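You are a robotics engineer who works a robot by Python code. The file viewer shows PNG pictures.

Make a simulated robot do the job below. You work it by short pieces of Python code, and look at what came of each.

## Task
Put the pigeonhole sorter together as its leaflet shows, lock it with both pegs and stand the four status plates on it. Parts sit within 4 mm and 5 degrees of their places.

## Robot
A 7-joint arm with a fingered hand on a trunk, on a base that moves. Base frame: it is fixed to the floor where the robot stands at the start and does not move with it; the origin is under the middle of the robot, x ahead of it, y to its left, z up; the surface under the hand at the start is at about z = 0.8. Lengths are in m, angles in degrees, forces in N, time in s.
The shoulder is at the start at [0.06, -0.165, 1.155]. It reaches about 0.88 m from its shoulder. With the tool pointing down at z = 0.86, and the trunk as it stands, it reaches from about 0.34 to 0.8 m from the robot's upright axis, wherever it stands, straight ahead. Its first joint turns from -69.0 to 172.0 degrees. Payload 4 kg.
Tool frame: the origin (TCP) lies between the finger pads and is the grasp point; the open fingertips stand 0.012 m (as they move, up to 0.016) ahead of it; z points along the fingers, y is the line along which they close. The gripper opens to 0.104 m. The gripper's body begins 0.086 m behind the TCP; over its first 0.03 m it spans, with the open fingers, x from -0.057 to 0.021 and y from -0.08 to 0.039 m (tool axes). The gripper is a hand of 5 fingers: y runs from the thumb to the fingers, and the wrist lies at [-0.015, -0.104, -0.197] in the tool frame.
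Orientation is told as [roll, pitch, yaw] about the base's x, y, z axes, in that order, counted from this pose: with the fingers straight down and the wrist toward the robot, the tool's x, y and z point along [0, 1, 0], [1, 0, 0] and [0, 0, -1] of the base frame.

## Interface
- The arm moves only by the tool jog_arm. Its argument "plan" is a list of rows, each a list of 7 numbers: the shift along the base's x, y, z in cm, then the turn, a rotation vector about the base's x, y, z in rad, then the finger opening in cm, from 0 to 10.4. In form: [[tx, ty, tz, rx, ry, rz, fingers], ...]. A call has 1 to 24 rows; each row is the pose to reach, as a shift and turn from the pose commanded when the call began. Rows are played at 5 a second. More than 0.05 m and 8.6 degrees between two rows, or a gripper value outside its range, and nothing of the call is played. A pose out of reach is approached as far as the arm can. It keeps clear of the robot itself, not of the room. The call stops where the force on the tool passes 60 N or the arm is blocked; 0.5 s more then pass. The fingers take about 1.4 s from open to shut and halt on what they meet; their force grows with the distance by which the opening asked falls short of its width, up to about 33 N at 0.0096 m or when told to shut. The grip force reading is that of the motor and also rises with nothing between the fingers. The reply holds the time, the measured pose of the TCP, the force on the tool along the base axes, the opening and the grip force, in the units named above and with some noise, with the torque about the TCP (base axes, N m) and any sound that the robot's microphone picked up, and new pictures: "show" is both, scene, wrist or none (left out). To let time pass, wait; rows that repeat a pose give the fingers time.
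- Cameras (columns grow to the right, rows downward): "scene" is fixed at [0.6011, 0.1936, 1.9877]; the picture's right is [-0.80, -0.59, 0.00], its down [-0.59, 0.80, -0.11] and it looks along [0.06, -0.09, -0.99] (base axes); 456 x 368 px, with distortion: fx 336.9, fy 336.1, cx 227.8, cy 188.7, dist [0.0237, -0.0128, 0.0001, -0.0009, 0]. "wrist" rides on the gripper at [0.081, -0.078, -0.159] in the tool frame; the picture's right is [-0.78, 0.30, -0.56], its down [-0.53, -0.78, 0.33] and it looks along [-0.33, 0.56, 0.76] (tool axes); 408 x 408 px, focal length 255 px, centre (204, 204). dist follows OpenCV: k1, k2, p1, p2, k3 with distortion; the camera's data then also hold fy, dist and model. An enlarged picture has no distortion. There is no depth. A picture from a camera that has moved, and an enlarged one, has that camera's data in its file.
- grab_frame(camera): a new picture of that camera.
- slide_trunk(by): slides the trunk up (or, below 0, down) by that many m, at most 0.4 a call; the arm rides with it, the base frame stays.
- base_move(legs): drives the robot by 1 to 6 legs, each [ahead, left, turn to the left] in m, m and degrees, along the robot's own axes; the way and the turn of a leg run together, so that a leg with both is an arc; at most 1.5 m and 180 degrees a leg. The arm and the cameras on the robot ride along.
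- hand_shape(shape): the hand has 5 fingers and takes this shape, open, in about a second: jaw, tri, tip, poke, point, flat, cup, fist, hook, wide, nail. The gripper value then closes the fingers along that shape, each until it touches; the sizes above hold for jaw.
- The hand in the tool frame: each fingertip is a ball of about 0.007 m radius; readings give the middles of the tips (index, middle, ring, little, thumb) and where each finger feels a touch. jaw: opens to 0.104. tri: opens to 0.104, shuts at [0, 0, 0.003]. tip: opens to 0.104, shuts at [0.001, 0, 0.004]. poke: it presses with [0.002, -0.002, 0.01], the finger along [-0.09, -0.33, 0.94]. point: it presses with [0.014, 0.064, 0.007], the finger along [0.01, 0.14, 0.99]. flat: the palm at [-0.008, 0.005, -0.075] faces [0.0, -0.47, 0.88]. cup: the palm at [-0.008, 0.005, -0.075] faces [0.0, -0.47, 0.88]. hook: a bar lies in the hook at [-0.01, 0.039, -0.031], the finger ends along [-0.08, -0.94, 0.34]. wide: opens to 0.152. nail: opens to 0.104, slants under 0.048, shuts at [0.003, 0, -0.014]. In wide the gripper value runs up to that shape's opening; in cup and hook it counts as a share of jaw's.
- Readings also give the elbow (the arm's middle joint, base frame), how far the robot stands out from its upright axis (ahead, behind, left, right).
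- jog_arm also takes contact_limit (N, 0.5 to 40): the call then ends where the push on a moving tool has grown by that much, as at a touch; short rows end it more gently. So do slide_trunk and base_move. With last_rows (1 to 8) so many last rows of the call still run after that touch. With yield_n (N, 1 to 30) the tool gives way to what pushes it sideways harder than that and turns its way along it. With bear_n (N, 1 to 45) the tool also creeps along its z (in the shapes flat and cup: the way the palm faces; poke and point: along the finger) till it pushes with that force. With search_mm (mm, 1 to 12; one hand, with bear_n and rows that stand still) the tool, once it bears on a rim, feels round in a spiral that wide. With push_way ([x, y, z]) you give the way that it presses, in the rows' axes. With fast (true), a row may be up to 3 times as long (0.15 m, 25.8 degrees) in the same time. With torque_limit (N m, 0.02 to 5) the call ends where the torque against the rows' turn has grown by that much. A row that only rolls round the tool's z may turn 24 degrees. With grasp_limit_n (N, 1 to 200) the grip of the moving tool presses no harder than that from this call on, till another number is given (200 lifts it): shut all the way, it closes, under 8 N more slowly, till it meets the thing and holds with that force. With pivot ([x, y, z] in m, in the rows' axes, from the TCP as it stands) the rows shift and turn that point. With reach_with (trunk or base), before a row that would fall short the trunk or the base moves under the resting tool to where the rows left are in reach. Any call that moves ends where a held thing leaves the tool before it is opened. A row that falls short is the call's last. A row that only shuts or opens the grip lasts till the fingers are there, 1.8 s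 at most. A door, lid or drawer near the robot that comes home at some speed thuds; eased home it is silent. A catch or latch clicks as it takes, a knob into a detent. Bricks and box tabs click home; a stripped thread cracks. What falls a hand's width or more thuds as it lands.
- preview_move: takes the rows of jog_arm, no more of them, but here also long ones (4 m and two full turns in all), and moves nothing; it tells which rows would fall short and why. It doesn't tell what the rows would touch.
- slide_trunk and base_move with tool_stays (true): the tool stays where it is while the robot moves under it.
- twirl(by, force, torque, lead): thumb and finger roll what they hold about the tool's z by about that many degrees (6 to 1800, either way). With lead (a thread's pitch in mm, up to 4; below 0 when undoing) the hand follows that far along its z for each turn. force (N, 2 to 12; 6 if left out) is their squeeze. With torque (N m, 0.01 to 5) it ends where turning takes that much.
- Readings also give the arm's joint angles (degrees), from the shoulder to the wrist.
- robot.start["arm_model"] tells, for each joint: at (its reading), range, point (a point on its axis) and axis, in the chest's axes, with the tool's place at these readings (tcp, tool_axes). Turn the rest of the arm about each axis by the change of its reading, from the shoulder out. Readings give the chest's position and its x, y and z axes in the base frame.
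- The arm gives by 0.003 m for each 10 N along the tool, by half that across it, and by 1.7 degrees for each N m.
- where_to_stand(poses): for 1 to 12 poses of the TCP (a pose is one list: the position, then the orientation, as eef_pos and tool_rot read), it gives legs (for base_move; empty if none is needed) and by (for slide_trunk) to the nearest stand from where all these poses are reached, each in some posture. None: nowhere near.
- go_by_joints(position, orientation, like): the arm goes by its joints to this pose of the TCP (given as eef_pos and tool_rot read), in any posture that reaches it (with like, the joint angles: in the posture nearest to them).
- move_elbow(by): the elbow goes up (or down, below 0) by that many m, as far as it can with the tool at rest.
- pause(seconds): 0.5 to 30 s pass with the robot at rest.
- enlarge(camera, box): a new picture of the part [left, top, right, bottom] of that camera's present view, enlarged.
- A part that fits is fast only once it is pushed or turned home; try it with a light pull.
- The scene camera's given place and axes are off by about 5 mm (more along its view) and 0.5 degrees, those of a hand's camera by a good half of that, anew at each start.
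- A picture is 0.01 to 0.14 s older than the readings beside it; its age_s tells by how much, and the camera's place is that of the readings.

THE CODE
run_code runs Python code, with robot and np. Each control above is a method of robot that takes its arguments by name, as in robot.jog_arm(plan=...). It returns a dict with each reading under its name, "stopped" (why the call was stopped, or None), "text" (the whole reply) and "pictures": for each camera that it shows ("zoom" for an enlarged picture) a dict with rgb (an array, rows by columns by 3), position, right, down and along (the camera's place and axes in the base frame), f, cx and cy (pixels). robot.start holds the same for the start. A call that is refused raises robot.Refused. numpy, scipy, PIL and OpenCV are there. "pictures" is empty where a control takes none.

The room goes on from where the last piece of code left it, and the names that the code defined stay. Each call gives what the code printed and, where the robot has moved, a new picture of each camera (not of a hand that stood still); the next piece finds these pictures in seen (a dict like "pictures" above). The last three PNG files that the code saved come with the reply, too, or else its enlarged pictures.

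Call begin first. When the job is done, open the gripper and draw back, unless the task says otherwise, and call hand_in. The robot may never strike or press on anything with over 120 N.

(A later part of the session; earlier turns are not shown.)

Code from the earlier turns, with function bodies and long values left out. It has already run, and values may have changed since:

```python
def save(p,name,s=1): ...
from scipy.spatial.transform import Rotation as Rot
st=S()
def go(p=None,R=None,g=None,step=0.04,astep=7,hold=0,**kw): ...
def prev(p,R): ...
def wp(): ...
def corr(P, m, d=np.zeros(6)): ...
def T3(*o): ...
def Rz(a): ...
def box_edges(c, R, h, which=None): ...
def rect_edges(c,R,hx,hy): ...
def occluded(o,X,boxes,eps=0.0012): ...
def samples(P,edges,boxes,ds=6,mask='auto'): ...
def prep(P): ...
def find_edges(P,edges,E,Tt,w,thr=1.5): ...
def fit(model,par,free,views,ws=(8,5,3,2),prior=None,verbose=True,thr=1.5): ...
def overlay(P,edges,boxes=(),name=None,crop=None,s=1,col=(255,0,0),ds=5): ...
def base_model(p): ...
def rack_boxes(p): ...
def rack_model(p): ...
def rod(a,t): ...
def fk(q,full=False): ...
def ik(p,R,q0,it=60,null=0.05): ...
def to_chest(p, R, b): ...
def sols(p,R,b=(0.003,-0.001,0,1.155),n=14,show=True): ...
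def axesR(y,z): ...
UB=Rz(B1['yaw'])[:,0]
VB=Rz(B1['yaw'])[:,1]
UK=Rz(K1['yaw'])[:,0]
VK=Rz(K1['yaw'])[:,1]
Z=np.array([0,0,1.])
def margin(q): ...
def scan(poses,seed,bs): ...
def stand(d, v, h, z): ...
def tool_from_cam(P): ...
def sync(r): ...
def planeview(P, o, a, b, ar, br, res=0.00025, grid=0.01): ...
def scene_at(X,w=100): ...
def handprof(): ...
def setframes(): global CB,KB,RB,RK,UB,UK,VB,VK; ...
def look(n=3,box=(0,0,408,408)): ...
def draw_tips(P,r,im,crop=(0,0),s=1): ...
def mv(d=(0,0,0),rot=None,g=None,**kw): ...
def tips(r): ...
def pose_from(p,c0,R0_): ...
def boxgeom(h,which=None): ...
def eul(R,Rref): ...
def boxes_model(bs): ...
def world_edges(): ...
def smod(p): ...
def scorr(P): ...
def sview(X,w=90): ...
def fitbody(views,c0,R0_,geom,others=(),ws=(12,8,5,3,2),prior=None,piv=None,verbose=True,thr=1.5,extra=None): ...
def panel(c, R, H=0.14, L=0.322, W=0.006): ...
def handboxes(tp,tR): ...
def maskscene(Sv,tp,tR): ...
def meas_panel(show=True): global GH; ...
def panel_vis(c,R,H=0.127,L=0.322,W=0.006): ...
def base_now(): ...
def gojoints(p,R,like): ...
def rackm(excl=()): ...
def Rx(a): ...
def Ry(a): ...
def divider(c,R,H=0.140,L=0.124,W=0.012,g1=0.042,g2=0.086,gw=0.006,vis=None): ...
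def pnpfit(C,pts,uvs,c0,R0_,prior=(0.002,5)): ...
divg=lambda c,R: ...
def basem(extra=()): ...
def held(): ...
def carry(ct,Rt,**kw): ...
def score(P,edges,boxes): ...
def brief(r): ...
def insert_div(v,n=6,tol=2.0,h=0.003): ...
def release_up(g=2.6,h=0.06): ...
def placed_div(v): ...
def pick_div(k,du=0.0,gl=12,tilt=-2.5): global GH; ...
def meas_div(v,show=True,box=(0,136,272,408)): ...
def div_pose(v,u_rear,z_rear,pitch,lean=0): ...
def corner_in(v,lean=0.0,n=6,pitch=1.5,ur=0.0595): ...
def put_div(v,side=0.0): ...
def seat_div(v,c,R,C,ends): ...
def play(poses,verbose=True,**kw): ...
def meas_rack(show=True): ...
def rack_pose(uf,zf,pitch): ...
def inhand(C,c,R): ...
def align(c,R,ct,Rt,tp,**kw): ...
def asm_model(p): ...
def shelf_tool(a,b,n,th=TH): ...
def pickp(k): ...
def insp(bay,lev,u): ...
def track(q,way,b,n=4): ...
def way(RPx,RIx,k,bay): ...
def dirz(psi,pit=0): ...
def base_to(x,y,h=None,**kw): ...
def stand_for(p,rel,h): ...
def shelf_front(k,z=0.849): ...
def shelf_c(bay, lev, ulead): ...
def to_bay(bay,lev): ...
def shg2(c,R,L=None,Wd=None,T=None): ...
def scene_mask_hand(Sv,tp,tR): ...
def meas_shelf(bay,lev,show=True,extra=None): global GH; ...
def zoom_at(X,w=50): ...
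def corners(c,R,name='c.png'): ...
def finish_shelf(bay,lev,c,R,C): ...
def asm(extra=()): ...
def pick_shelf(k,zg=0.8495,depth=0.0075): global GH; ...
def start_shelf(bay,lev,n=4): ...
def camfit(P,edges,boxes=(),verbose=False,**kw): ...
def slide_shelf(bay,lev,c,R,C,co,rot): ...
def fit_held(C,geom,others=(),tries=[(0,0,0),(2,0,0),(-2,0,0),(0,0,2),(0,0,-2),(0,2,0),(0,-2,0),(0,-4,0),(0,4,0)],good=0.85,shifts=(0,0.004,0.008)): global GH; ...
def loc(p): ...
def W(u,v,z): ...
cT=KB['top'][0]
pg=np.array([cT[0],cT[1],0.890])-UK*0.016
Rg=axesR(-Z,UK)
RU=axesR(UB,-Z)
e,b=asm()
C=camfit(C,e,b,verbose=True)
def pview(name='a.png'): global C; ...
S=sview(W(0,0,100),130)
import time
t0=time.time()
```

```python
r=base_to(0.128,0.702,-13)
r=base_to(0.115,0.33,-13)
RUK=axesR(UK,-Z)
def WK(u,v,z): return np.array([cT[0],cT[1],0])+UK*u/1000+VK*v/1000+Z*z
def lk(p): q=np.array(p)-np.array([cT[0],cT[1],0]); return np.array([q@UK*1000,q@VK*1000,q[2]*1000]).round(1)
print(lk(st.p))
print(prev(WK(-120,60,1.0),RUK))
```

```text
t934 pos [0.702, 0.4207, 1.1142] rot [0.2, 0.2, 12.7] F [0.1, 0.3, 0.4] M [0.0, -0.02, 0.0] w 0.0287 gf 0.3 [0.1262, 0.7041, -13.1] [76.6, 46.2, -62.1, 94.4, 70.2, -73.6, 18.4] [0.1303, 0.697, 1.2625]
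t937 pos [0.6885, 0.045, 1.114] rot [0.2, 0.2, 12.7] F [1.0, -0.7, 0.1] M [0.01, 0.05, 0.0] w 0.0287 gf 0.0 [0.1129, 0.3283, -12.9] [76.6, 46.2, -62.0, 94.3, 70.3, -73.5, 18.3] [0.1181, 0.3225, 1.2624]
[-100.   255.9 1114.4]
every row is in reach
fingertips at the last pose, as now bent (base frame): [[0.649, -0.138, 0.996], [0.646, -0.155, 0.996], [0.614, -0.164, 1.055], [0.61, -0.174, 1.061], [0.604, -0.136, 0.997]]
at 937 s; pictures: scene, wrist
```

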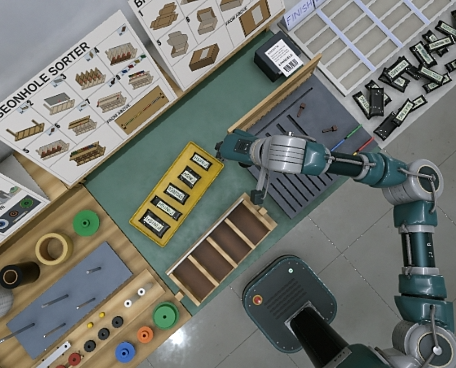

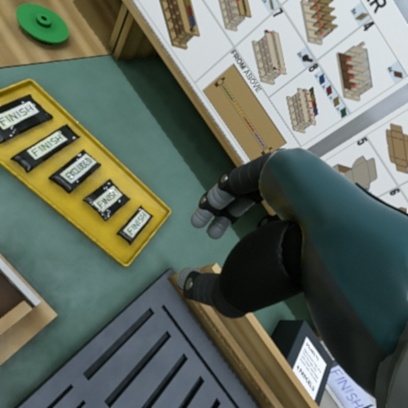

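```python
r=go(WK(-130,60,1.10),RUK); r=go(WK(-130,60,0.95),RUK,hold=2)
T1=look(3); save(T1,'a.png',0.9)
r=go(WK(-130,-110,0.95),RUK,hold=2)
T2=look(3); save(T2,'b.png',0.9); print(r['joint angles'])
```

```text
t938 pos [0.6184, -0.1393, 1.1001] rot [0.2, 0.1, -13.3] F [0.0, -0.4, 0.2] M [-0.04, 0.01, 0.0] w 0.0287 gf 0.0 err mm [ 3.  -1.   0.1]
t940 pos [0.6167, -0.139, 0.9511] rot [0.1, 0.1, -13.3] F [0.1, -0.5, -0.33] M [0.02, 0.0, 0.0] w 0.0287 gf 0.0 err mm [ 1.3 -0.7  1.1]
t942 pos [0.5789, -0.3044, 0.9508] rot [0.2, 0.1, -13.3] F [0.25, -0.58, -0.12] M [0.03, -0.01, 0.02] w 0.0287 gf 0.1 err mm [ 2.  -0.5  0.8]
[54.6, 69.6, -59.4, 68.0, 83.7, -45.9, -5.8]
at 942 s; pictures: scene, wrist, a.png, b.png
```

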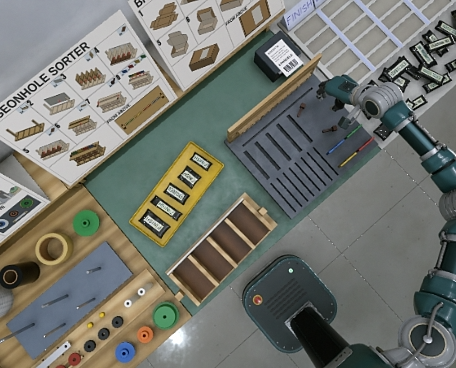

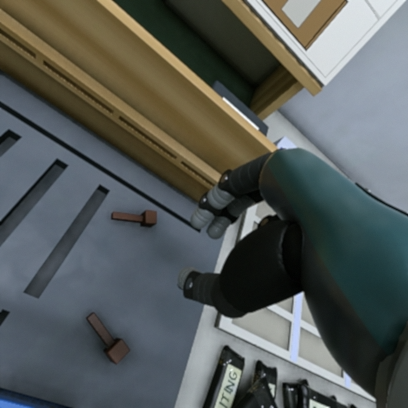

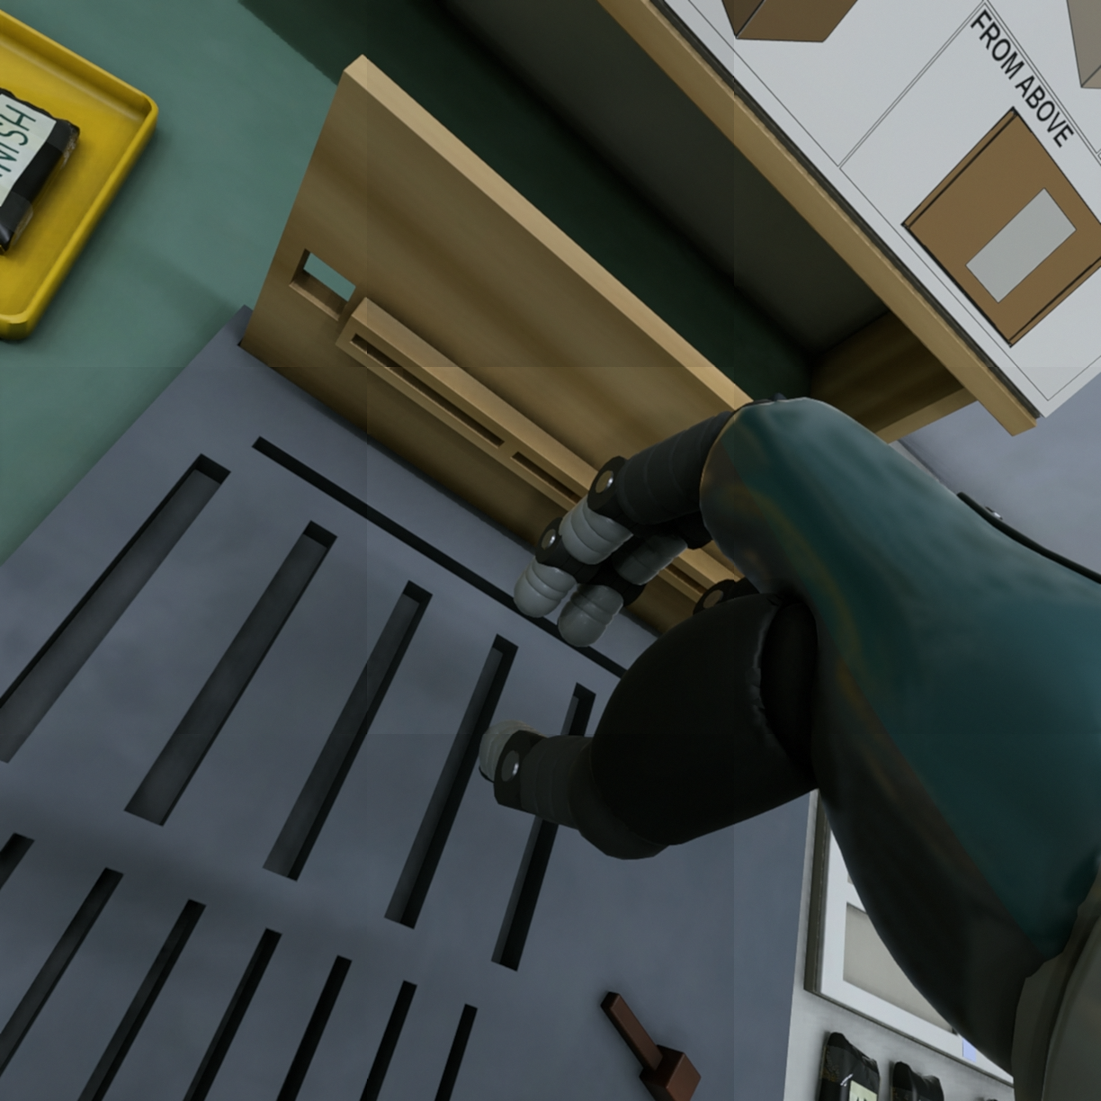

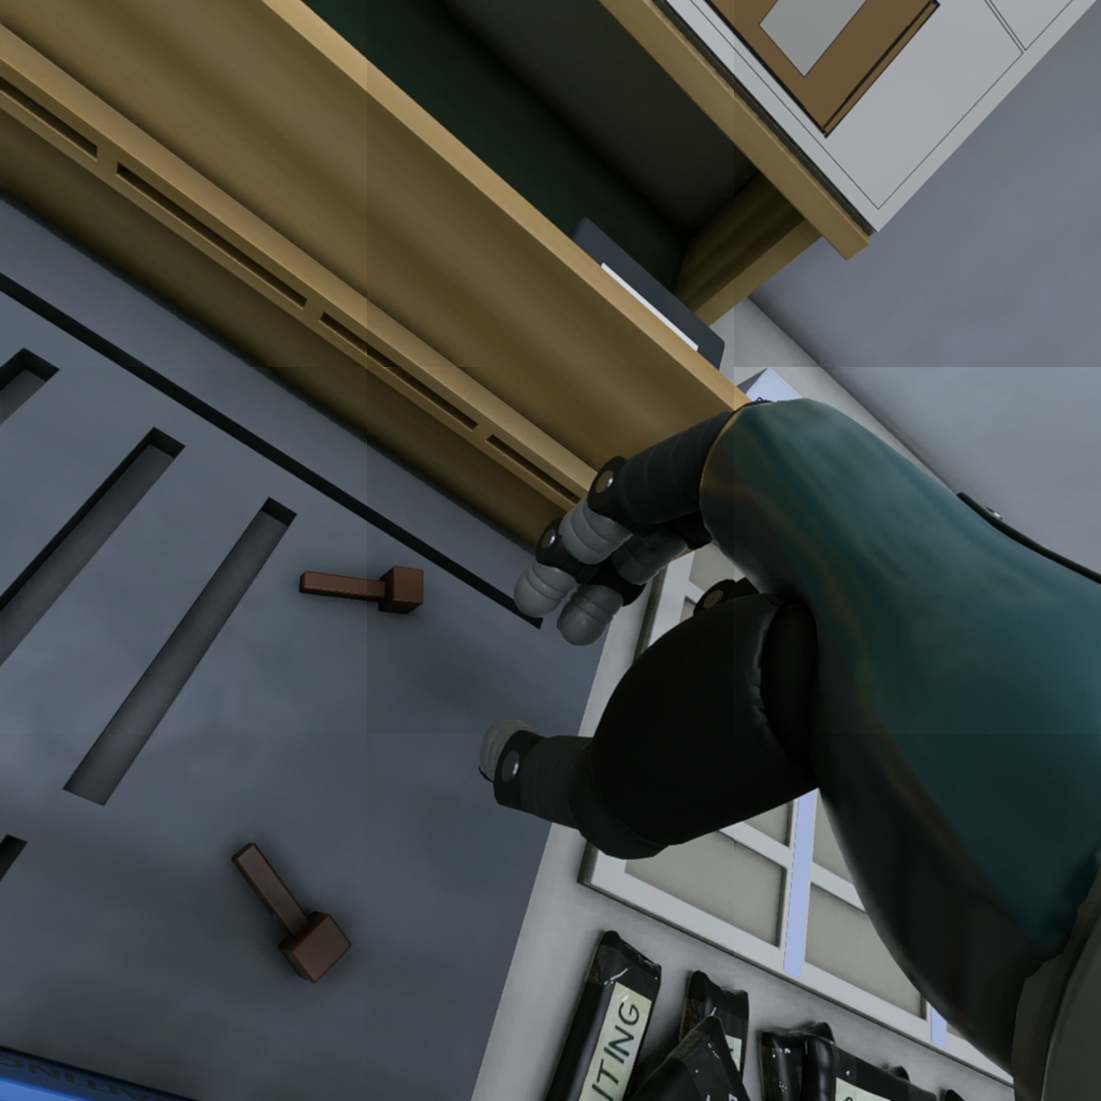

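```python
def topg(c,R,hw=0.079,th=0.0122,hl=0.1914,rw=0.009,rh=0.010,rl=0.157,sl=0.0355,sw=0.003,sp=0.0778,hh=0.011,hv=0.172,du=0.0,skip=None):
    u,v,n=R.T
    b1=(c-n*th/2,R,np.array([hw,hl,th/2])); cc=c+u*du
    b2=(cc+n*rh/2,R,np.array([rw,rl,rh/2]))
    e=box_edges(*b1,which=skip)+box_edges(*b2,which=lambda k:k[2]>=0)
    e+=[(cc+u*rw*s-v*rl,cc+u*rw*s+v*rl,u*s,u*s) for s in (-1,1)]
    for k in (-1.5,-0.5,0.5,1.5): e+=rect_edges(cc+n*(rh+1e-4)+v*k*sp,R,sw,sl)
    for s in (-1,1): e+=rect_edges(cc+n*1e-4+v*s*hv,R,hh,hh)
    return e,[b1,b2]
RT0=np.array([Z,VK,-UK]).T; cT0=WK(-6.1,0,0.9693-0.079)
ee,bb=topg(cT0,RT0,skip=lambda k:k[0]>=0)
overlay(T1,ee,bb,'a.png',crop=(200,0,900,700),s=1.5); overlay(T2,ee,bb,'b.png',crop=(0,0,900,700),s=1.3);
```

```text
at 942 s; pictures: a.png, b.png
```

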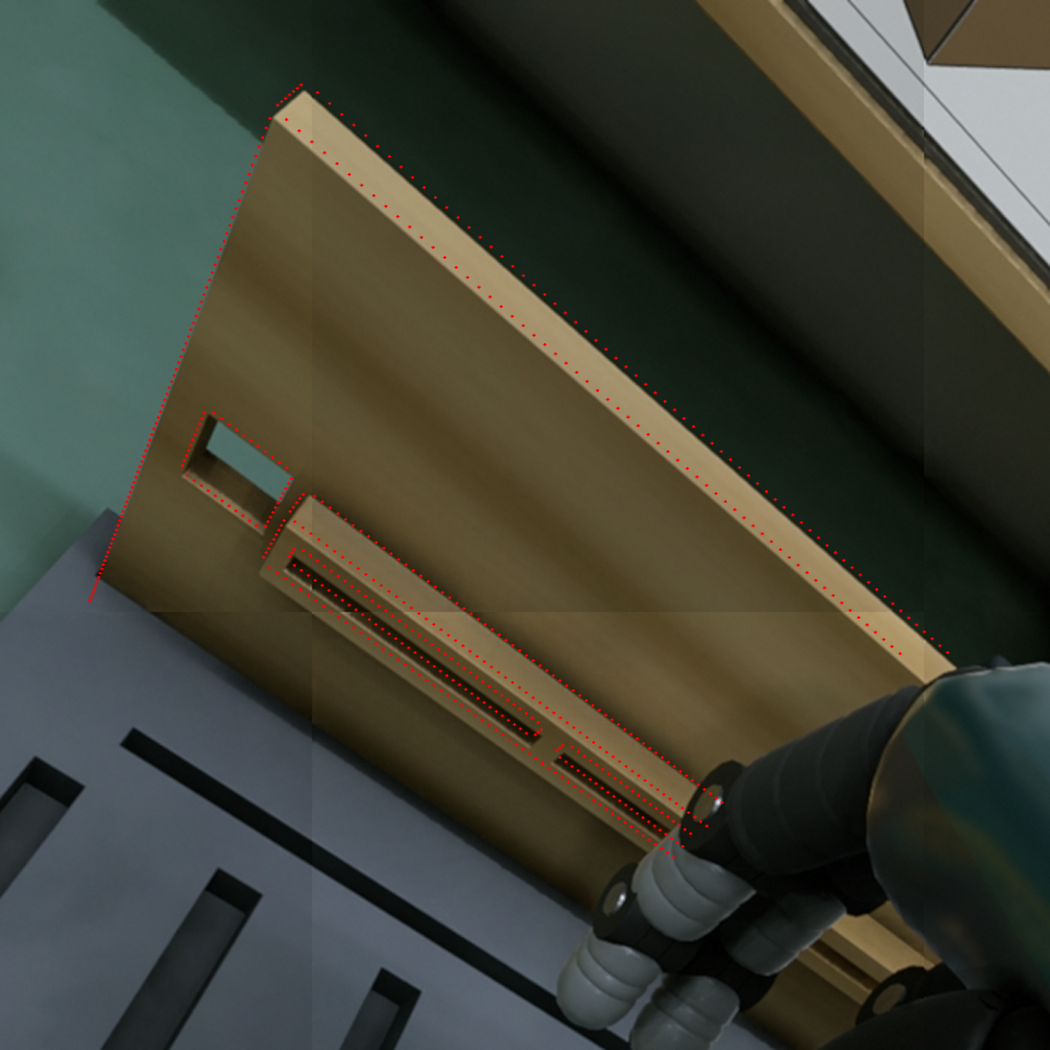

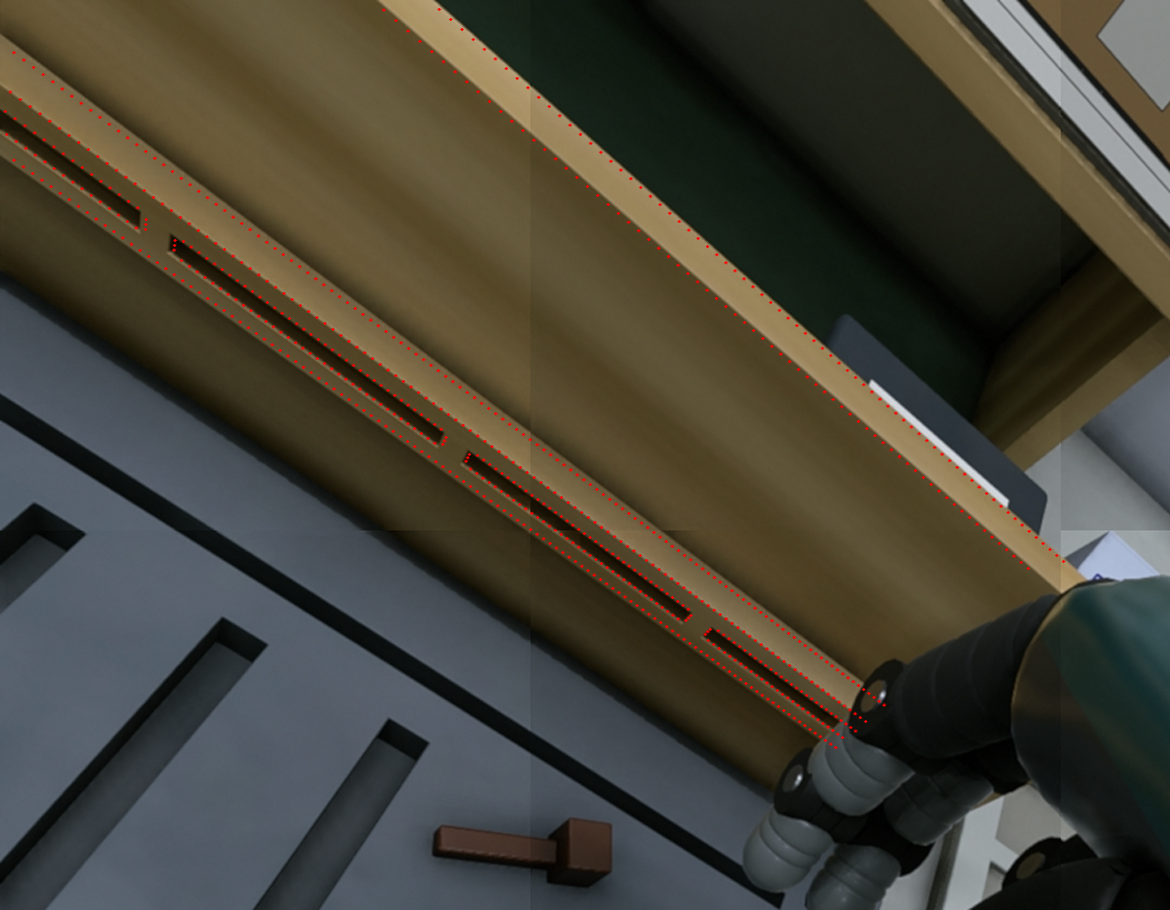

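```python
r=go(WK(-110,150,0.93),RUK,hold=2)
T3=look(3); save(T3,'a.png',0.9)
sk=lambda k:k[0]>=0
for T in (T1,T3):
    c_,R_,ex=fitbody([T],cT0,RT0,lambda c,R,**k:topg(c,R,skip=sk,**k),extra=dict(hw=0.079,rw=0.009,rh=0.011,rl=0.157,sl=0.0355,sw=0.003,hh=0.011),prior=dict(x=0.003,y=0.003,z=0.003,a=1,b=1,c=1),ws=(10,6,4,3,2))
    print(lk(c_),eul(R_,RT0))
overlay(T3,*topg(c_,R_,skip=sk,**ex),'b.png',crop=(400,100,1100,800),s=1.5);
```

```text
t944 pos [0.6583, -0.0568, 0.9304] rot [0.1, 0.1, -13.3] F [0.17, 0.29, -0.07] M [0.0, 0.01, 0.01] w 0.0287 gf 0.0 err mm [ 3.  -1.6  0.4]
n 493 med 0.11 x=-0.0008(0.0007) y=-0.0005(0.0001) z=-0.0001(0.0007) a=0.0179(0.0974) b=-0.4046(0.3924) c=0.0663(0.1719) hw=0.0783(0.0005) rw=0.0091(0.0002) rh=0.0120(0.0002) rl=0.1567(0.0002) sl=0.0354(0.0003) sw=0.0025(0.0001) hh=0.0106(0.0002)
[ -6.8  -0.7 890.2] [ 0.07 -0.39 -0.11]
n 294 med 0.17 x=0.0002(0.0015) y=0.0002(0.0006) z=-0.0004(0.0015) a=-0.1415(0.2409) b=-0.2694(0.5190) c=-0.2546(0.3390) hw=0.0786(0.0009) rw=0.0096(0.0003) rh=0.0122(0.0004) rl=0.1566(0.0004) sl=0.0355(0.0006) sw=0.0018(0.0005) hh=0.0107(0.0002)
[ -6.    0.2 889.9] [-0.25 -0.29  0.08]
at 944 s; pictures: scene, wrist, a.png, b.png
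```

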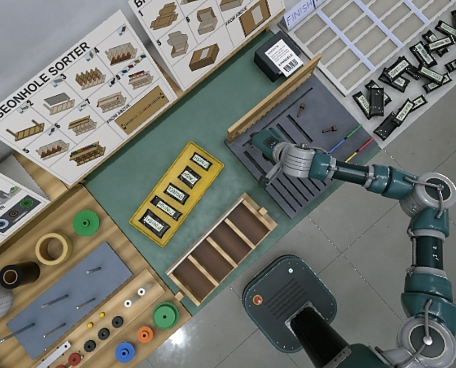

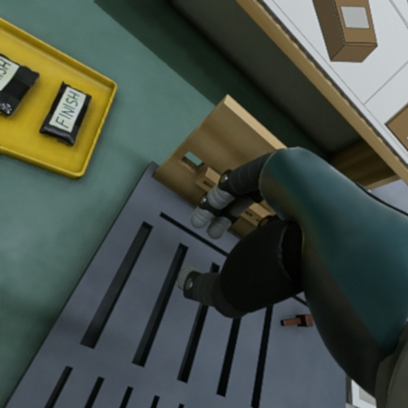

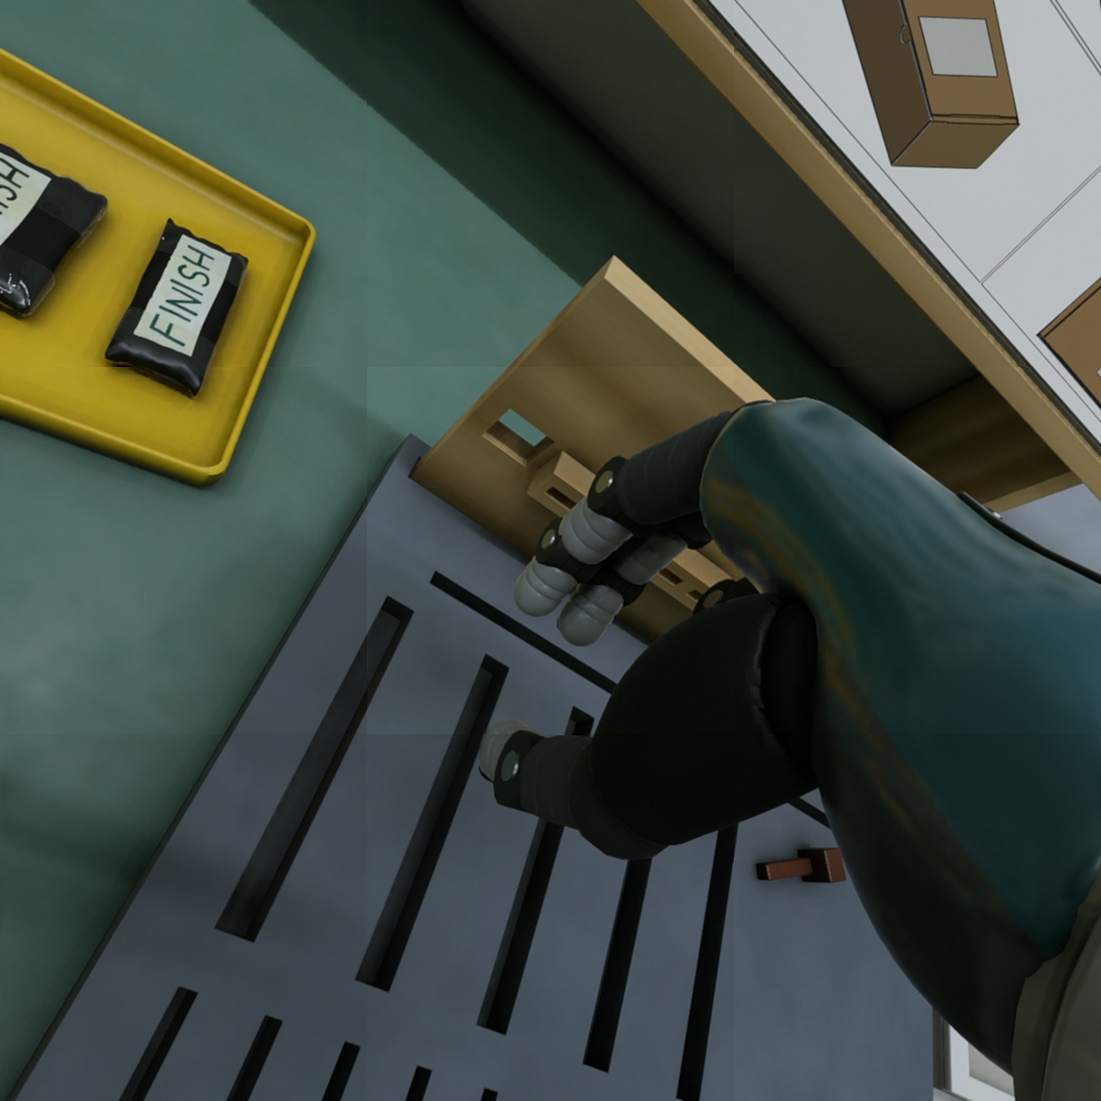

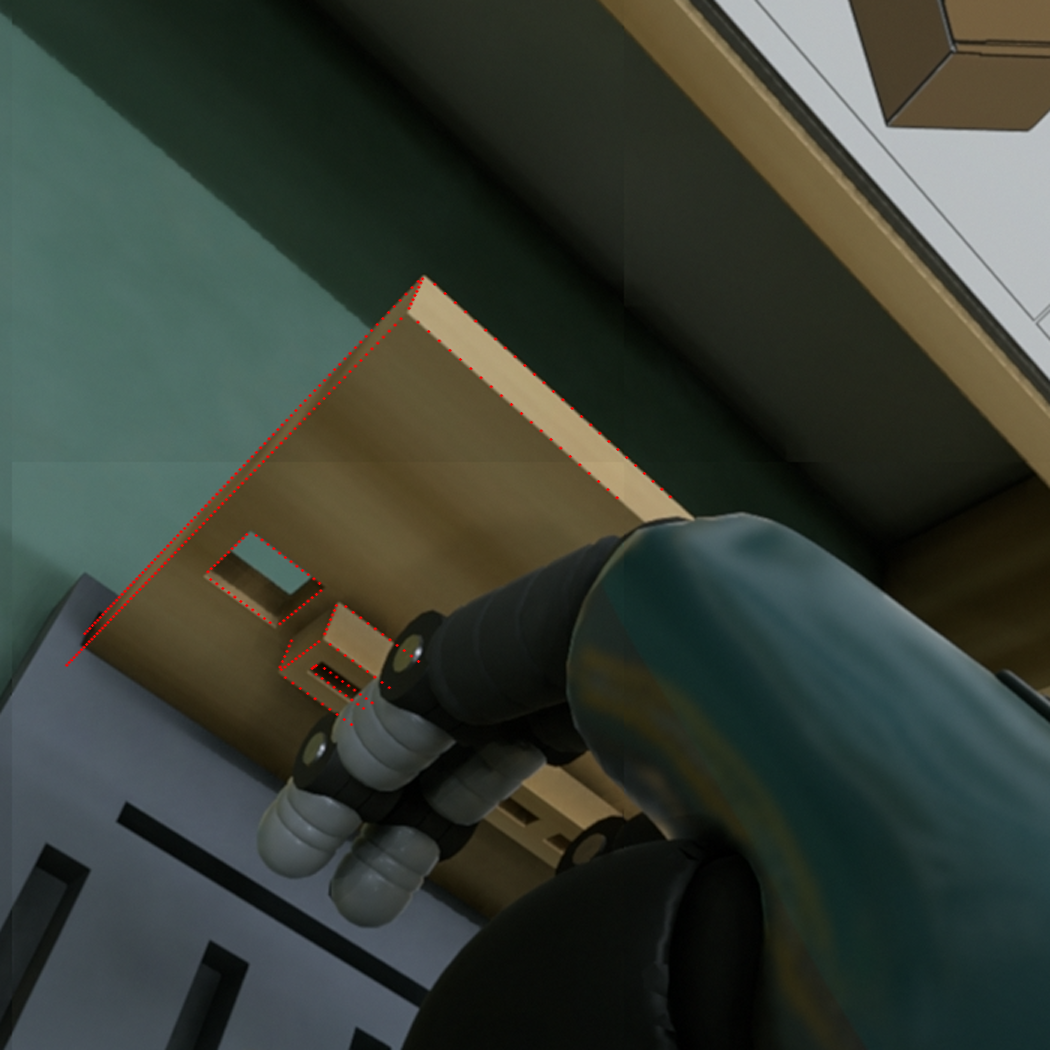

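```python
TP=dict(hw=0.0786,rw=0.0092,rh=0.012,rl=0.1567,sl=0.0355,sw=0.0027,hh=0.01065)
def topm(c,R,skip=None): return topg(c,R,skip=skip,**TP)
cT0=WK(-6.3,-0.3,0.890)
r=go(WK(-150,100,1.08),RUK)
def Rv(axis,deg): return Rot.from_rotvec(np.array(axis)*np.radians(deg)).as_matrix()
pg=WK(-17,0,0.890)
RDN=axesR(-UB,-Z)
way=[(pg-UK*0.08,Rg),(pg,Rg),(pg+Z*0.04,Rg),(WK(-80,20,0.94),Rv(VK,45)@Rg),(WK(-170,30,0.93),Rv(VK,90)@Rg),(WK(-200,40,1.04),Rv(VK,90)@Rg),(W(0,0,220),RDN),(W(0,0,150),RDN)]
print((Rv(VK,90)@Rg).round(2))
t0=time.time(); out=[]
for bxy in [(0.128,0.375),(0.105,0.27),(0.08,0.17)]:
    for h in (-35,-13,10):
        for zc in (1.15,1.27):
            bb=(*bxy,h,zc)
            q,e_=ik(*to_chest(*way[0],bb),np.array([50,65,-52,79,-118,36,15.]),it=30)
            m,qs,els=track(q,way,bb); out.append((m,bb,q.round(0),qs,els))
out.sort(key=lambda o:-o[0])
for o in out[:5]:
    print(round(o[0]),o[1],o[2]); print(np.c_[np.array(o[3]),np.array(o[4]).round(2)])
print(time.time()-t0)
```

```text
t945 pos [0.6071, -0.094, 1.0808] rot [0.2, 0.0, -13.3] F [0.5, 0.2, -0.2] M [0.0, -0.01, 0.05] w 0.0287 gf 0.1 err mm [2.1 0.8 0.8]
[[-0.23 -0.97 -0.  ]
 [-0.97  0.23  0.  ]
 [-0.    0.   -1.  ]]
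2 (0.105, 0.27, -13, 1.27) [   6.   38.  -11.   92. -154.   39.   16.]
[[  23.     35.    -20.     74.   -150.     36.     11.      0.21   -0.11    1.02]
 [  25.     39.    -22.     80.   -149.     41.     16.      0.2    -0.13    1.03]
 [  58.     48.    -58.     75.   -115.     84.     21.      0.27   -0.18    1.15]
 [  80.     33.    -99.     43.    -78.    110.     11.      0.37   -0.13    1.22]
 [  97.     42.   -111.     64.    -65.    113.     21.      0.33   -0.17    1.3 ]
 [  96.      0.   -106.     65.    -46.     99.     58.      0.46    0.04    1.3 ]
 [  88.     -1.   -106.     63.    -53.     95.     56.      0.46    0.04    1.26]]
-8 (0.08, 0.17, 10, 1.27) [ -20.   38.   10.  107. -164.   44.   39.]
[[  -3.     35.      8.     92.   -164.     43.     26.      0.2    -0.18    0.99]
 [  -3.     37.     10.     97.   -163.     49.     26.      0.21   -0.19    1.  ]
 [  26.     67.    -28.     94.   -115.     85.     37.      0.29   -0.27    1.15]
 [  64.     63.    -77.     71.    -79.    109.     32.      0.37   -0.24    1.2 ]
 [  85.     70.    -90.     85.    -67.    115.     42.      0.35   -0.27    1.26]
 [  93.     16.   -101.     68.    -49.     95.     69.      0.5     0.      1.29]
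 [  86.     15.   -102.     66.    -53.     91.     65.      0.5     0.01    1.25]]
-9 (0.08, 0.17, -13, 1.15) [  37.   56.  -52.  111. -160.   57.   58.]
[[  48.     48.    -57.     94.   -155.     51.     51.      0.22   -0.28    1.  ]
 [  55.     51.    -61.     97.   -150.     54.     52.      0.23   -0.29    1.03]
 [  85.     44.    -82.     83.    -99.     88.     38.      0.3    -0.28    1.13]
 [  97.     29.   -111.     57.    -58.    112.     27.      0.36   -0.22    1.18]
 [ 114.     31.   -120.     66.    -46.    115.     32.      0.34   -0.22    1.26]
 [ 105.    -22.   -103.     34.    -36.    114.     57.      0.42    0.07    1.23]
 [  98.    -20.   -103.     38.    -43.    108.     57.      0.43    0.06    1.19]]
-15 (0.128, 0.375, -13, 1.27) [  13.   56.  -25.   79. -131.   23.   11.]
[[  33.     49.    -39.     59.   -118.     23.     -3.      0.23   -0.07    1.08]
 [  35.     53.    -41.     66.   -121.     26.      5.      0.22   -0.09    1.1 ]
 [  63.     53.    -63.     62.   -107.     78.      5.      0.28   -0.1     1.18]
 [  77.     27.    -95.     12.    -92.    112.    -17.      0.41    0.      1.2 ]
 [  96.     45.   -111.     50.    -74.    115.      3.      0.34   -0.08    1.29]
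 [  99.     17.   -108.     80.    -48.     98.     54.      0.45    0.05    1.32]
 [  91.     16.   -109.     77.    -55.     94.     52.      0.45    0.06    1.27]]
-21 (0.08, 0.17, -13, 1.27) [  12.   35.  -26.   98. -164.   46.   36.]
[[  26.     31.    -32.     80.   -164.     42.     33.      0.2    -0.2     1.01]
 [  30.     36.    -37.     86.   -164.     47.     37.      0.21   -0.22    1.03]
 [  64.     41.    -69.     79.   -114.     83.     35.      0.29   -0.26    1.16]
 [  81.     26.   -101.     49.    -71.    107.     23.      0.37   -0.2     1.22]
 [  97.     33.   -110.     68.    -58.    109.     34.      0.35   -0.24    1.3 ]
 [  92.    -20.   -102.     38.    -48.    105.     55.      0.43    0.06    1.28]
 [  83.    -22.   -102.     34.    -57.    103.     52.      0.43    0.07    1.23]]
3.355689525604248
at 945 s; pictures: scene, wrist
```

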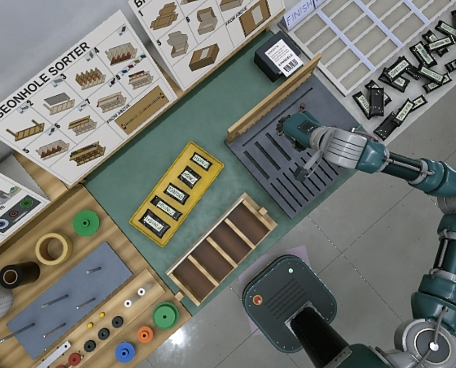

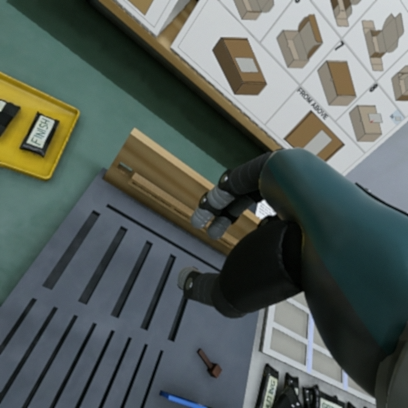

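```python
r=go(WK(-250,100,1.10),RUK)
def Rtp(th,ps): return Rz(ps)@Rv(VK,th)@Rg
t0=time.time(); out=[]
for sg in (-1,1):
  way=[(pg-UK*0.08,Rg),(pg,Rg),(pg+Z*0.04,Rg),(WK(-90,20,0.95),Rtp(30,0)),(WK(-140,40,0.95),Rtp(60,sg*35)),(WK(-190,70,0.93),Rtp(90,sg*90)),(WK(-190,70,1.04),Rtp(90,sg*90)),(WK(-200,100,1.05),Rtp(90,sg*135)),(W(0,0,220),RU),(W(0,0,150),RU)]
  for seed in ([50,65,-52,79,-118,36,15],[57,52,-84,80,17,-30,-108],[40,5,52,63,16,-59,121]):
    for bxy in [(0.128,0.375),(0.095,0.23),(0.05,0.04)]:
      for h in (-30,-5):
        bb=(*bxy,h,1.27)
        q,e_=ik(*to_chest(*way[0],bb),np.array(seed,float),it=30)
        if e_>1e-3: continue
        m,qs,els=track(q,way,bb); out.append((m,sg,bb,q.round(0),qs,els))
out.sort(key=lambda o:-o[0])
np.set_printoptions(suppress=True,linewidth=150)
for o in out[:5]:
    print(round(o[0]),o[1],o[2],o[3]); print(np.c_[np.array(o[4]),np.array(o[5]).round(2)])
print(time.time()-t0)
```

```text
t947 pos [0.5078, -0.0711, 1.1004] rot [0.1, 0.1, -13.3] F [-0.2, 0.5, -0.5] M [0.03, -0.02, 0.02] w 0.0287 gf 0.0 err mm [0.2 1.1 0.4]
20 1 (0.128, 0.375, -30, 1.27) [  42.   43.  -57.   69. -127.   23.    9.]
[[  55.     29.    -67.     43.   -103.     19.    -14.      0.24   -0.05    1.1 ]
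 [  59.     34.    -72.     52.   -109.     22.     -1.      0.23   -0.07    1.13]
 [  72.     40.    -81.     66.   -106.     59.     10.      0.22   -0.1     1.19]
 [  82.     30.    -94.     52.    -94.     86.    -30.      0.28   -0.08    1.23]
 [  88.     30.   -113.     78.   -117.     88.    -52.      0.28   -0.08    1.25]
 [ 101.     32.   -113.     83.   -110.     95.    -56.      0.27   -0.09    1.32]
 [ 100.     46.   -107.    102.   -123.     77.    -88.      0.2    -0.12    1.31]
 [  99.     15.   -103.    118.   -125.     73.    -89.      0.35   -0.02    1.32]
 [  92.     13.   -109.    116.   -136.     71.    -86.      0.36   -0.01    1.27]]
14 -1 (0.095, 0.23, -30, 1.27) [  58.   39.  -90.   85.   10.  -32. -107.]
[[  65.     27.    -96.     64.     22.    -24.   -113.      0.24   -0.2     1.14]
 [  69.     30.    -98.     70.     26.    -27.   -114.      0.23   -0.21    1.16]
 [  84.     32.   -104.     80.     73.    -54.   -140.      0.24   -0.23    1.24]
 [  81.     20.    -91.     61.     91.    -86.   -121.      0.29   -0.19    1.22]
 [  66.     29.    -71.     64.    105.    -78.    -80.      0.23   -0.21    1.15]
 [  75.     32.    -68.     70.    108.    -86.    -71.      0.23   -0.23    1.2 ]
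 [  73.     42.    -70.     98.     85.    -63.    -11.      0.18   -0.25    1.2 ]
 [  83.     -9.    -89.    100.     46.    -91.     86.      0.39   -0.04    1.23]
 [  77.     -9.    -97.     98.     40.    -86.     89.      0.38   -0.04    1.19]]
13 -1 (0.095, 0.23, -5, 1.27) [ 36.  69. -73.  98.  -2. -34. -89.]
[[  46.     60.    -77.     82.     10.    -28.   -101.      0.25   -0.23    1.15]
 [  52.     64.    -79.     87.     16.    -31.   -105.      0.24   -0.25    1.17]
 [  70.     68.    -87.     98.     64.    -58.   -135.      0.25   -0.26    1.22]
 [  74.     58.    -83.     83.     89.    -85.   -112.      0.3    -0.23    1.22]
 [  54.     67.    -65.     83.    114.    -68.    -78.      0.24   -0.25    1.19]
 [  62.     70.    -59.     88.    115.    -79.    -68.      0.23   -0.26    1.22]
 [  59.     80.    -59.    112.     89.    -55.     -7.      0.18   -0.27    1.24]
 [  79.     17.    -84.    115.     44.   -102.     94.      0.45   -0.05    1.21]
 [  77.     18.    -95.    113.     39.    -93.    100.      0.45   -0.05    1.2 ]]
9 1 (0.128, 0.375, -5, 1.27) [  -6.   58.   -5.   82. -129.   22.   10.]
[[  18.     54.    -23.     64.   -119.     23.     -3.      0.23   -0.07    1.08]
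 [  18.     59.    -23.     70.   -121.     26.      5.      0.22   -0.09    1.1 ]
 [  27.     70.    -31.     83.   -112.     63.     12.      0.22   -0.11    1.17]
 [  57.     68.    -59.     73.   -104.     92.    -24.      0.27   -0.11    1.2 ]
 [  76.     68.    -97.     95.   -126.     95.    -50.      0.28   -0.11    1.23]
 [  92.     71.    -98.    100.   -120.    106.    -56.      0.27   -0.12    1.27]
 [  88.     84.    -93.    117.   -129.     84.    -91.      0.2    -0.13    1.27]
 [  92.     46.    -98.    133.   -130.     86.    -86.      0.4    -0.04    1.28]
 [  85.     44.   -105.    130.   -142.     82.    -82.      0.41   -0.04    1.24]]
9 1 (0.095, 0.23, -30, 1.27) [  28.   28.  -42.   85. -161.   40.   25.]
[[  42.     21.    -50.     64.   -155.     33.     23.      0.21   -0.15    1.04]
 [  47.     25.    -56.     70.   -153.     38.     29.      0.2    -0.17    1.06]
 [  63.     31.    -70.     80.   -125.     71.     30.      0.22   -0.21    1.14]
 [  82.     24.    -94.     67.    -95.     88.     -8.      0.28   -0.2     1.23]
 [  91.     13.   -117.     80.   -108.     93.    -37.      0.32   -0.16    1.27]
 [ 105.     15.   -117.     86.    -97.     97.    -40.      0.31   -0.16    1.35]
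 [ 106.     25.   -113.    106.   -116.     83.    -68.      0.26   -0.21    1.35]
 [ 103.    -12.   -104.    100.   -118.     74.    -81.      0.38   -0.03    1.34]
 [  94.    -13.   -109.     98.   -128.     73.    -78.      0.39   -0.02    1.28]]
6.773133993148804
at 947 s; pictures: scene, wrist
```

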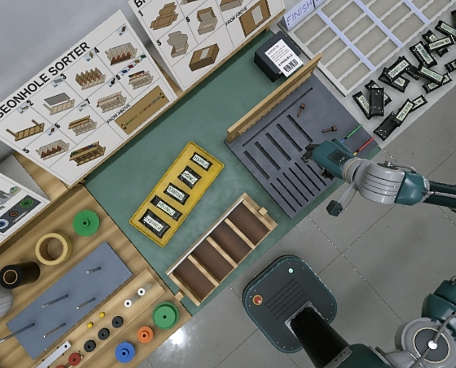

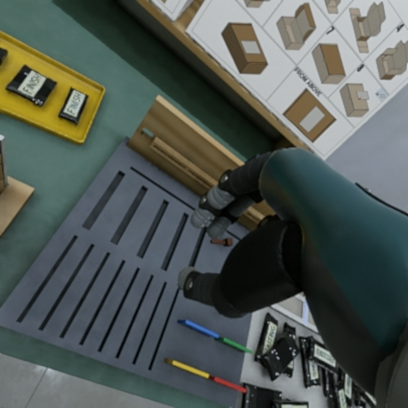

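```python
r=base_to(0.113,0.328,-28)
p0=WK(-150,0,1.04)
q,e_=ik(*to_chest(p0,Rg,base_now()),np.array([42,43,-57,69,-127,23,9.]),it=40); print(q.round(0),e_)
r=gojoints(p0,Rg,q)
sg=1
way=[(pg-UK*0.08,Rg),(pg,Rg),(pg+Z*0.04,Rg),(WK(-90,20,0.95),Rtp(30,0)),(WK(-140,40,0.95),Rtp(60,sg*35)),(WK(-190,70,0.93),Rtp(90,sg*90)),(WK(-190,70,1.04),Rtp(90,sg*90)),(WK(-200,100,1.05),Rtp(90,sg*135)),(W(0,0,220),RU),(W(0,0,150),RU)]
def prevway(way):
    return robot.preview_move(plan=[[float(v) for v in list((np.array(p)-st.p)*100)+list(Rot.from_matrix(R@st.R.T).as_rotvec())+[st.g]] for p,R in way])['text']
print(prevway(way))
```

```text
t948 pos [0.3922, -0.1593, 1.1017] rot [0.1, 0.1, -28.0] F [-0.1, -0.3, 0.3] M [0.02, 0.04, 0.04] w 0.0287 gf 0.1 [0.1175, 0.3296, -27.9] [65.9, 83.4, -56.8, 124.6, 68.5, -71.2, 42.8] [0.1149, 0.3227, 1.26]
[  41.   59.  -47.  105. -137.   46.   30.] 3.160205740306942e-16
t953 pos [0.5821, -0.1927, 1.0404] rot [-4.6, 89.6, 162.3] F [-0.2, -0.3, 0.5] M [0.02, 0.03, -0.03] w 0.0287 gf 0.1 [0.1175, 0.3296, -27.9] [40.7, 58.7, -46.3, 106.0, -136.6, 47.2, 30.4] [0.1153, 0.3225, 1.2596]
would fall short: row 9, 10 (row 9: joint 5, 6, 7 at its end (1 is at the shoulder); short by 0.06 m and 54.0 degrees; another posture of the arm reaches the last pose; with reach_with the robot looks for a place from which the rows are in reach)
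fingertips at the last pose, as now bent (base frame): [[0.591, 0.273, 0.972], [0.588, 0.257, 0.972], [0.558, 0.245, 1.031], [0.555, 0.234, 1.037], [0.545, 0.272, 0.973]]
at 953 s; pictures: scene, wrist
```

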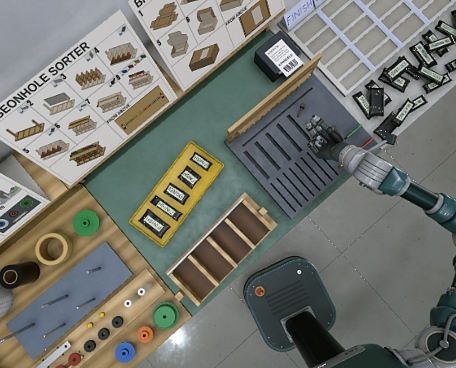

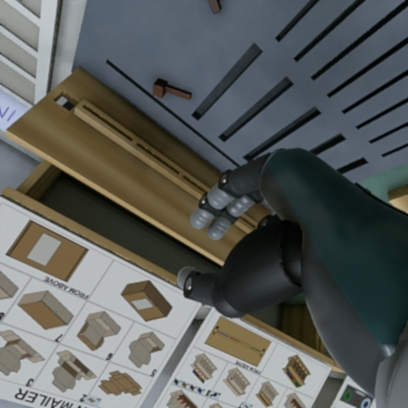

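```python
dry=[(WK(-90,20,1.02),Rtp(30,0)),(WK(-140,40,1.0),Rtp(60,35)),(WK(-190,70,0.98),Rtp(90,90)),(WK(-190,70,1.04),Rtp(90,90)),(WK(-200,100,1.05),Rtp(90,135)),(W(0,0,220),RU)]
for p,R in dry:
    print(prev(p,R).split('\n')[0])
    r=go(p,R); print(r['joint angles'],r['elbow'])
    if r['stopped']: break
```

```text
every row is in reach
t955 pos [0.6462, -0.1872, 1.0204] rot [-0.3, 60.1, 166.8] F [0.0, -1.0, -0.2] M [0.02, 0.0, -0.01] w 0.0287 gf 0.2 err mm [ 0.9 -0.9  0.4]
[63.4, 39.1, -54.4, 79.7, -120.2, 80.6, 16.0] [0.2156, -0.1413, 1.146]
every row is in reach
t957 pos [0.6006, -0.1564, 1.0001] rot [-0.1, 30.3, -158.0] F [0.2, -0.1, -0.5] M [0.01, -0.01, 0.02] w 0.0287 gf 0.2 err mm [-0.6 -0.9  0.1]
[74.0, 32.3, -65.3, 65.6, -111.7, 104.5, -21.6] [0.2647, -0.1293, 1.1834]
every row is in reach
t959 pos [0.5593, -0.1141, 0.9816] rot [-0.3, 0.3, -102.9] F [0.2, -0.7, 0.2] M [0.01, 0.0, -0.01] w 0.0287 gf 0.2 err mm [0.  0.9 1.6]
[82.9, 32.3, -93.1, 86.3, -124.4, 106.0, -53.0] [0.2733, -0.1303, 1.2232]
every row is in reach
t960 pos [0.5601, -0.1146, 1.0403] rot [-0.3, 0.4, -103.0] F [0.9, 0.9, 0.0] M [-0.01, 0.01, 0.0] w 0.0287 gf 0.0 err mm [0.8 0.4 0.3]
[89.3, 33.1, -92.9, 88.0, -119.6, 109.7, -54.4] [0.2722, -0.1352, 1.2567]
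every row is in reach
t962 pos [0.5557, -0.0819, 1.049] rot [-0.1, 0.5, -57.9] F [0.5, -0.5, -0.6] M [-0.02, -0.01, 0.0] w 0.0287 gf 0.1 err mm [-0.6  1.6 -1. ]
[92.0, 44.2, -95.2, 106.8, -126.5, 88.2, -85.8] [0.2125, -0.163, 1.2704]
every row is in reach
t965 pos [0.567, 0.2667, 1.0459] rot [-0.1, 0.5, -8.4] F [0.5, 0.2, 0.0] M [-0.02, -0.02, 0.0] w 0.0287 gf 0.1 err mm [-1.4 -2.8 -0.7]
[90.9, 9.4, -94.3, 115.1, -127.7, 84.5, -90.8] [0.3709, -0.0352, 1.2693]
at 965 s; pictures: scene, wrist
```

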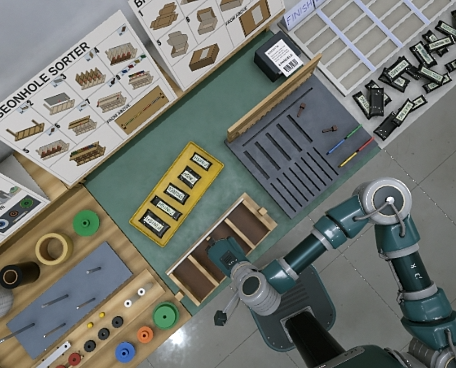

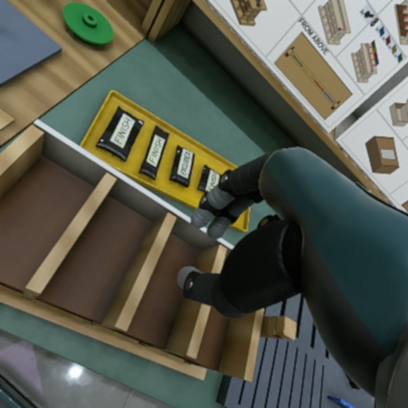

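```python
C=look(3); C=camfit(C,e,b,verbose=True); print(loc(C['tp']),loc(st.p),eul(C['tR'],RU))
ERR0=(C['tp']-st.p, C['tR']@st.R.T)
PS=[sview(W(0,s*172,165),62) for s in (1,-1)]
ims=[planeview(S_,W(0,s*172,164.5),-VB,-UB,(-0.025,0.025),(-0.025,0.025),res=0.0001,grid=0.005) for S_,s in zip(PS,(1,-1))]
ims.append(planeview(C,W(0,-172,164.5),-VB,-UB,(-0.025,0.025),(-0.025,0.025),res=0.0001,grid=0.005))
save(np.hstack(ims),'a.png')
for p,R in dry[::-1][1:]: r=go(p,R,verbose=False)
r=go(WK(-100,0,0.97),Rg); 
Rg2=Rv(VK,2.3)@Rg
r=go(WK(-70,0,0.892),Rg2,g=3.4,hold=2); print(r['joint angles'],r['elbow'],r['fingertips'])
C=look(3); save(C,'b.png',0.9)
```

```text
cam score 0.92 [-0.3 -1.4  1.2]
[ -1.8  -2.4 220.6] [  0.   0. 220.] [ 0.56 -0.13 -0.03]
t976 pos [0.6317, -0.2045, 0.97] rot [-156.4, 89.7, 10.5] F [0.3, 0.0, -0.2] M [0.0, -0.03, 0.03] w 0.0287 gf 0.0 err mm [ 0.6 -1.   0. ]
t978 pos [0.6609, -0.2112, 0.8917] rot [-3.9, 88.3, 162.9] F [0.3, 0.0, -0.55] M [0.0, 0.0, -0.01] w 0.0324 gf 0.0 err mm [ 0.6 -0.9 -0.3]
[50.1, 42.8, -70.6, 72.8, -141.2, 25.1, 32.8] [0.1686, -0.1344, 1.1041] [[0.0082, 0.0243, 0.0035], [-0.0086, 0.024, 0.0036], [-0.0248, -0.0068, -0.0544], [-0.0361, -0.0084, -0.0612], [0.0003, -0.0244, 0.003]]
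at 978 s; pictures: scene, wrist, a.png, b.png
```

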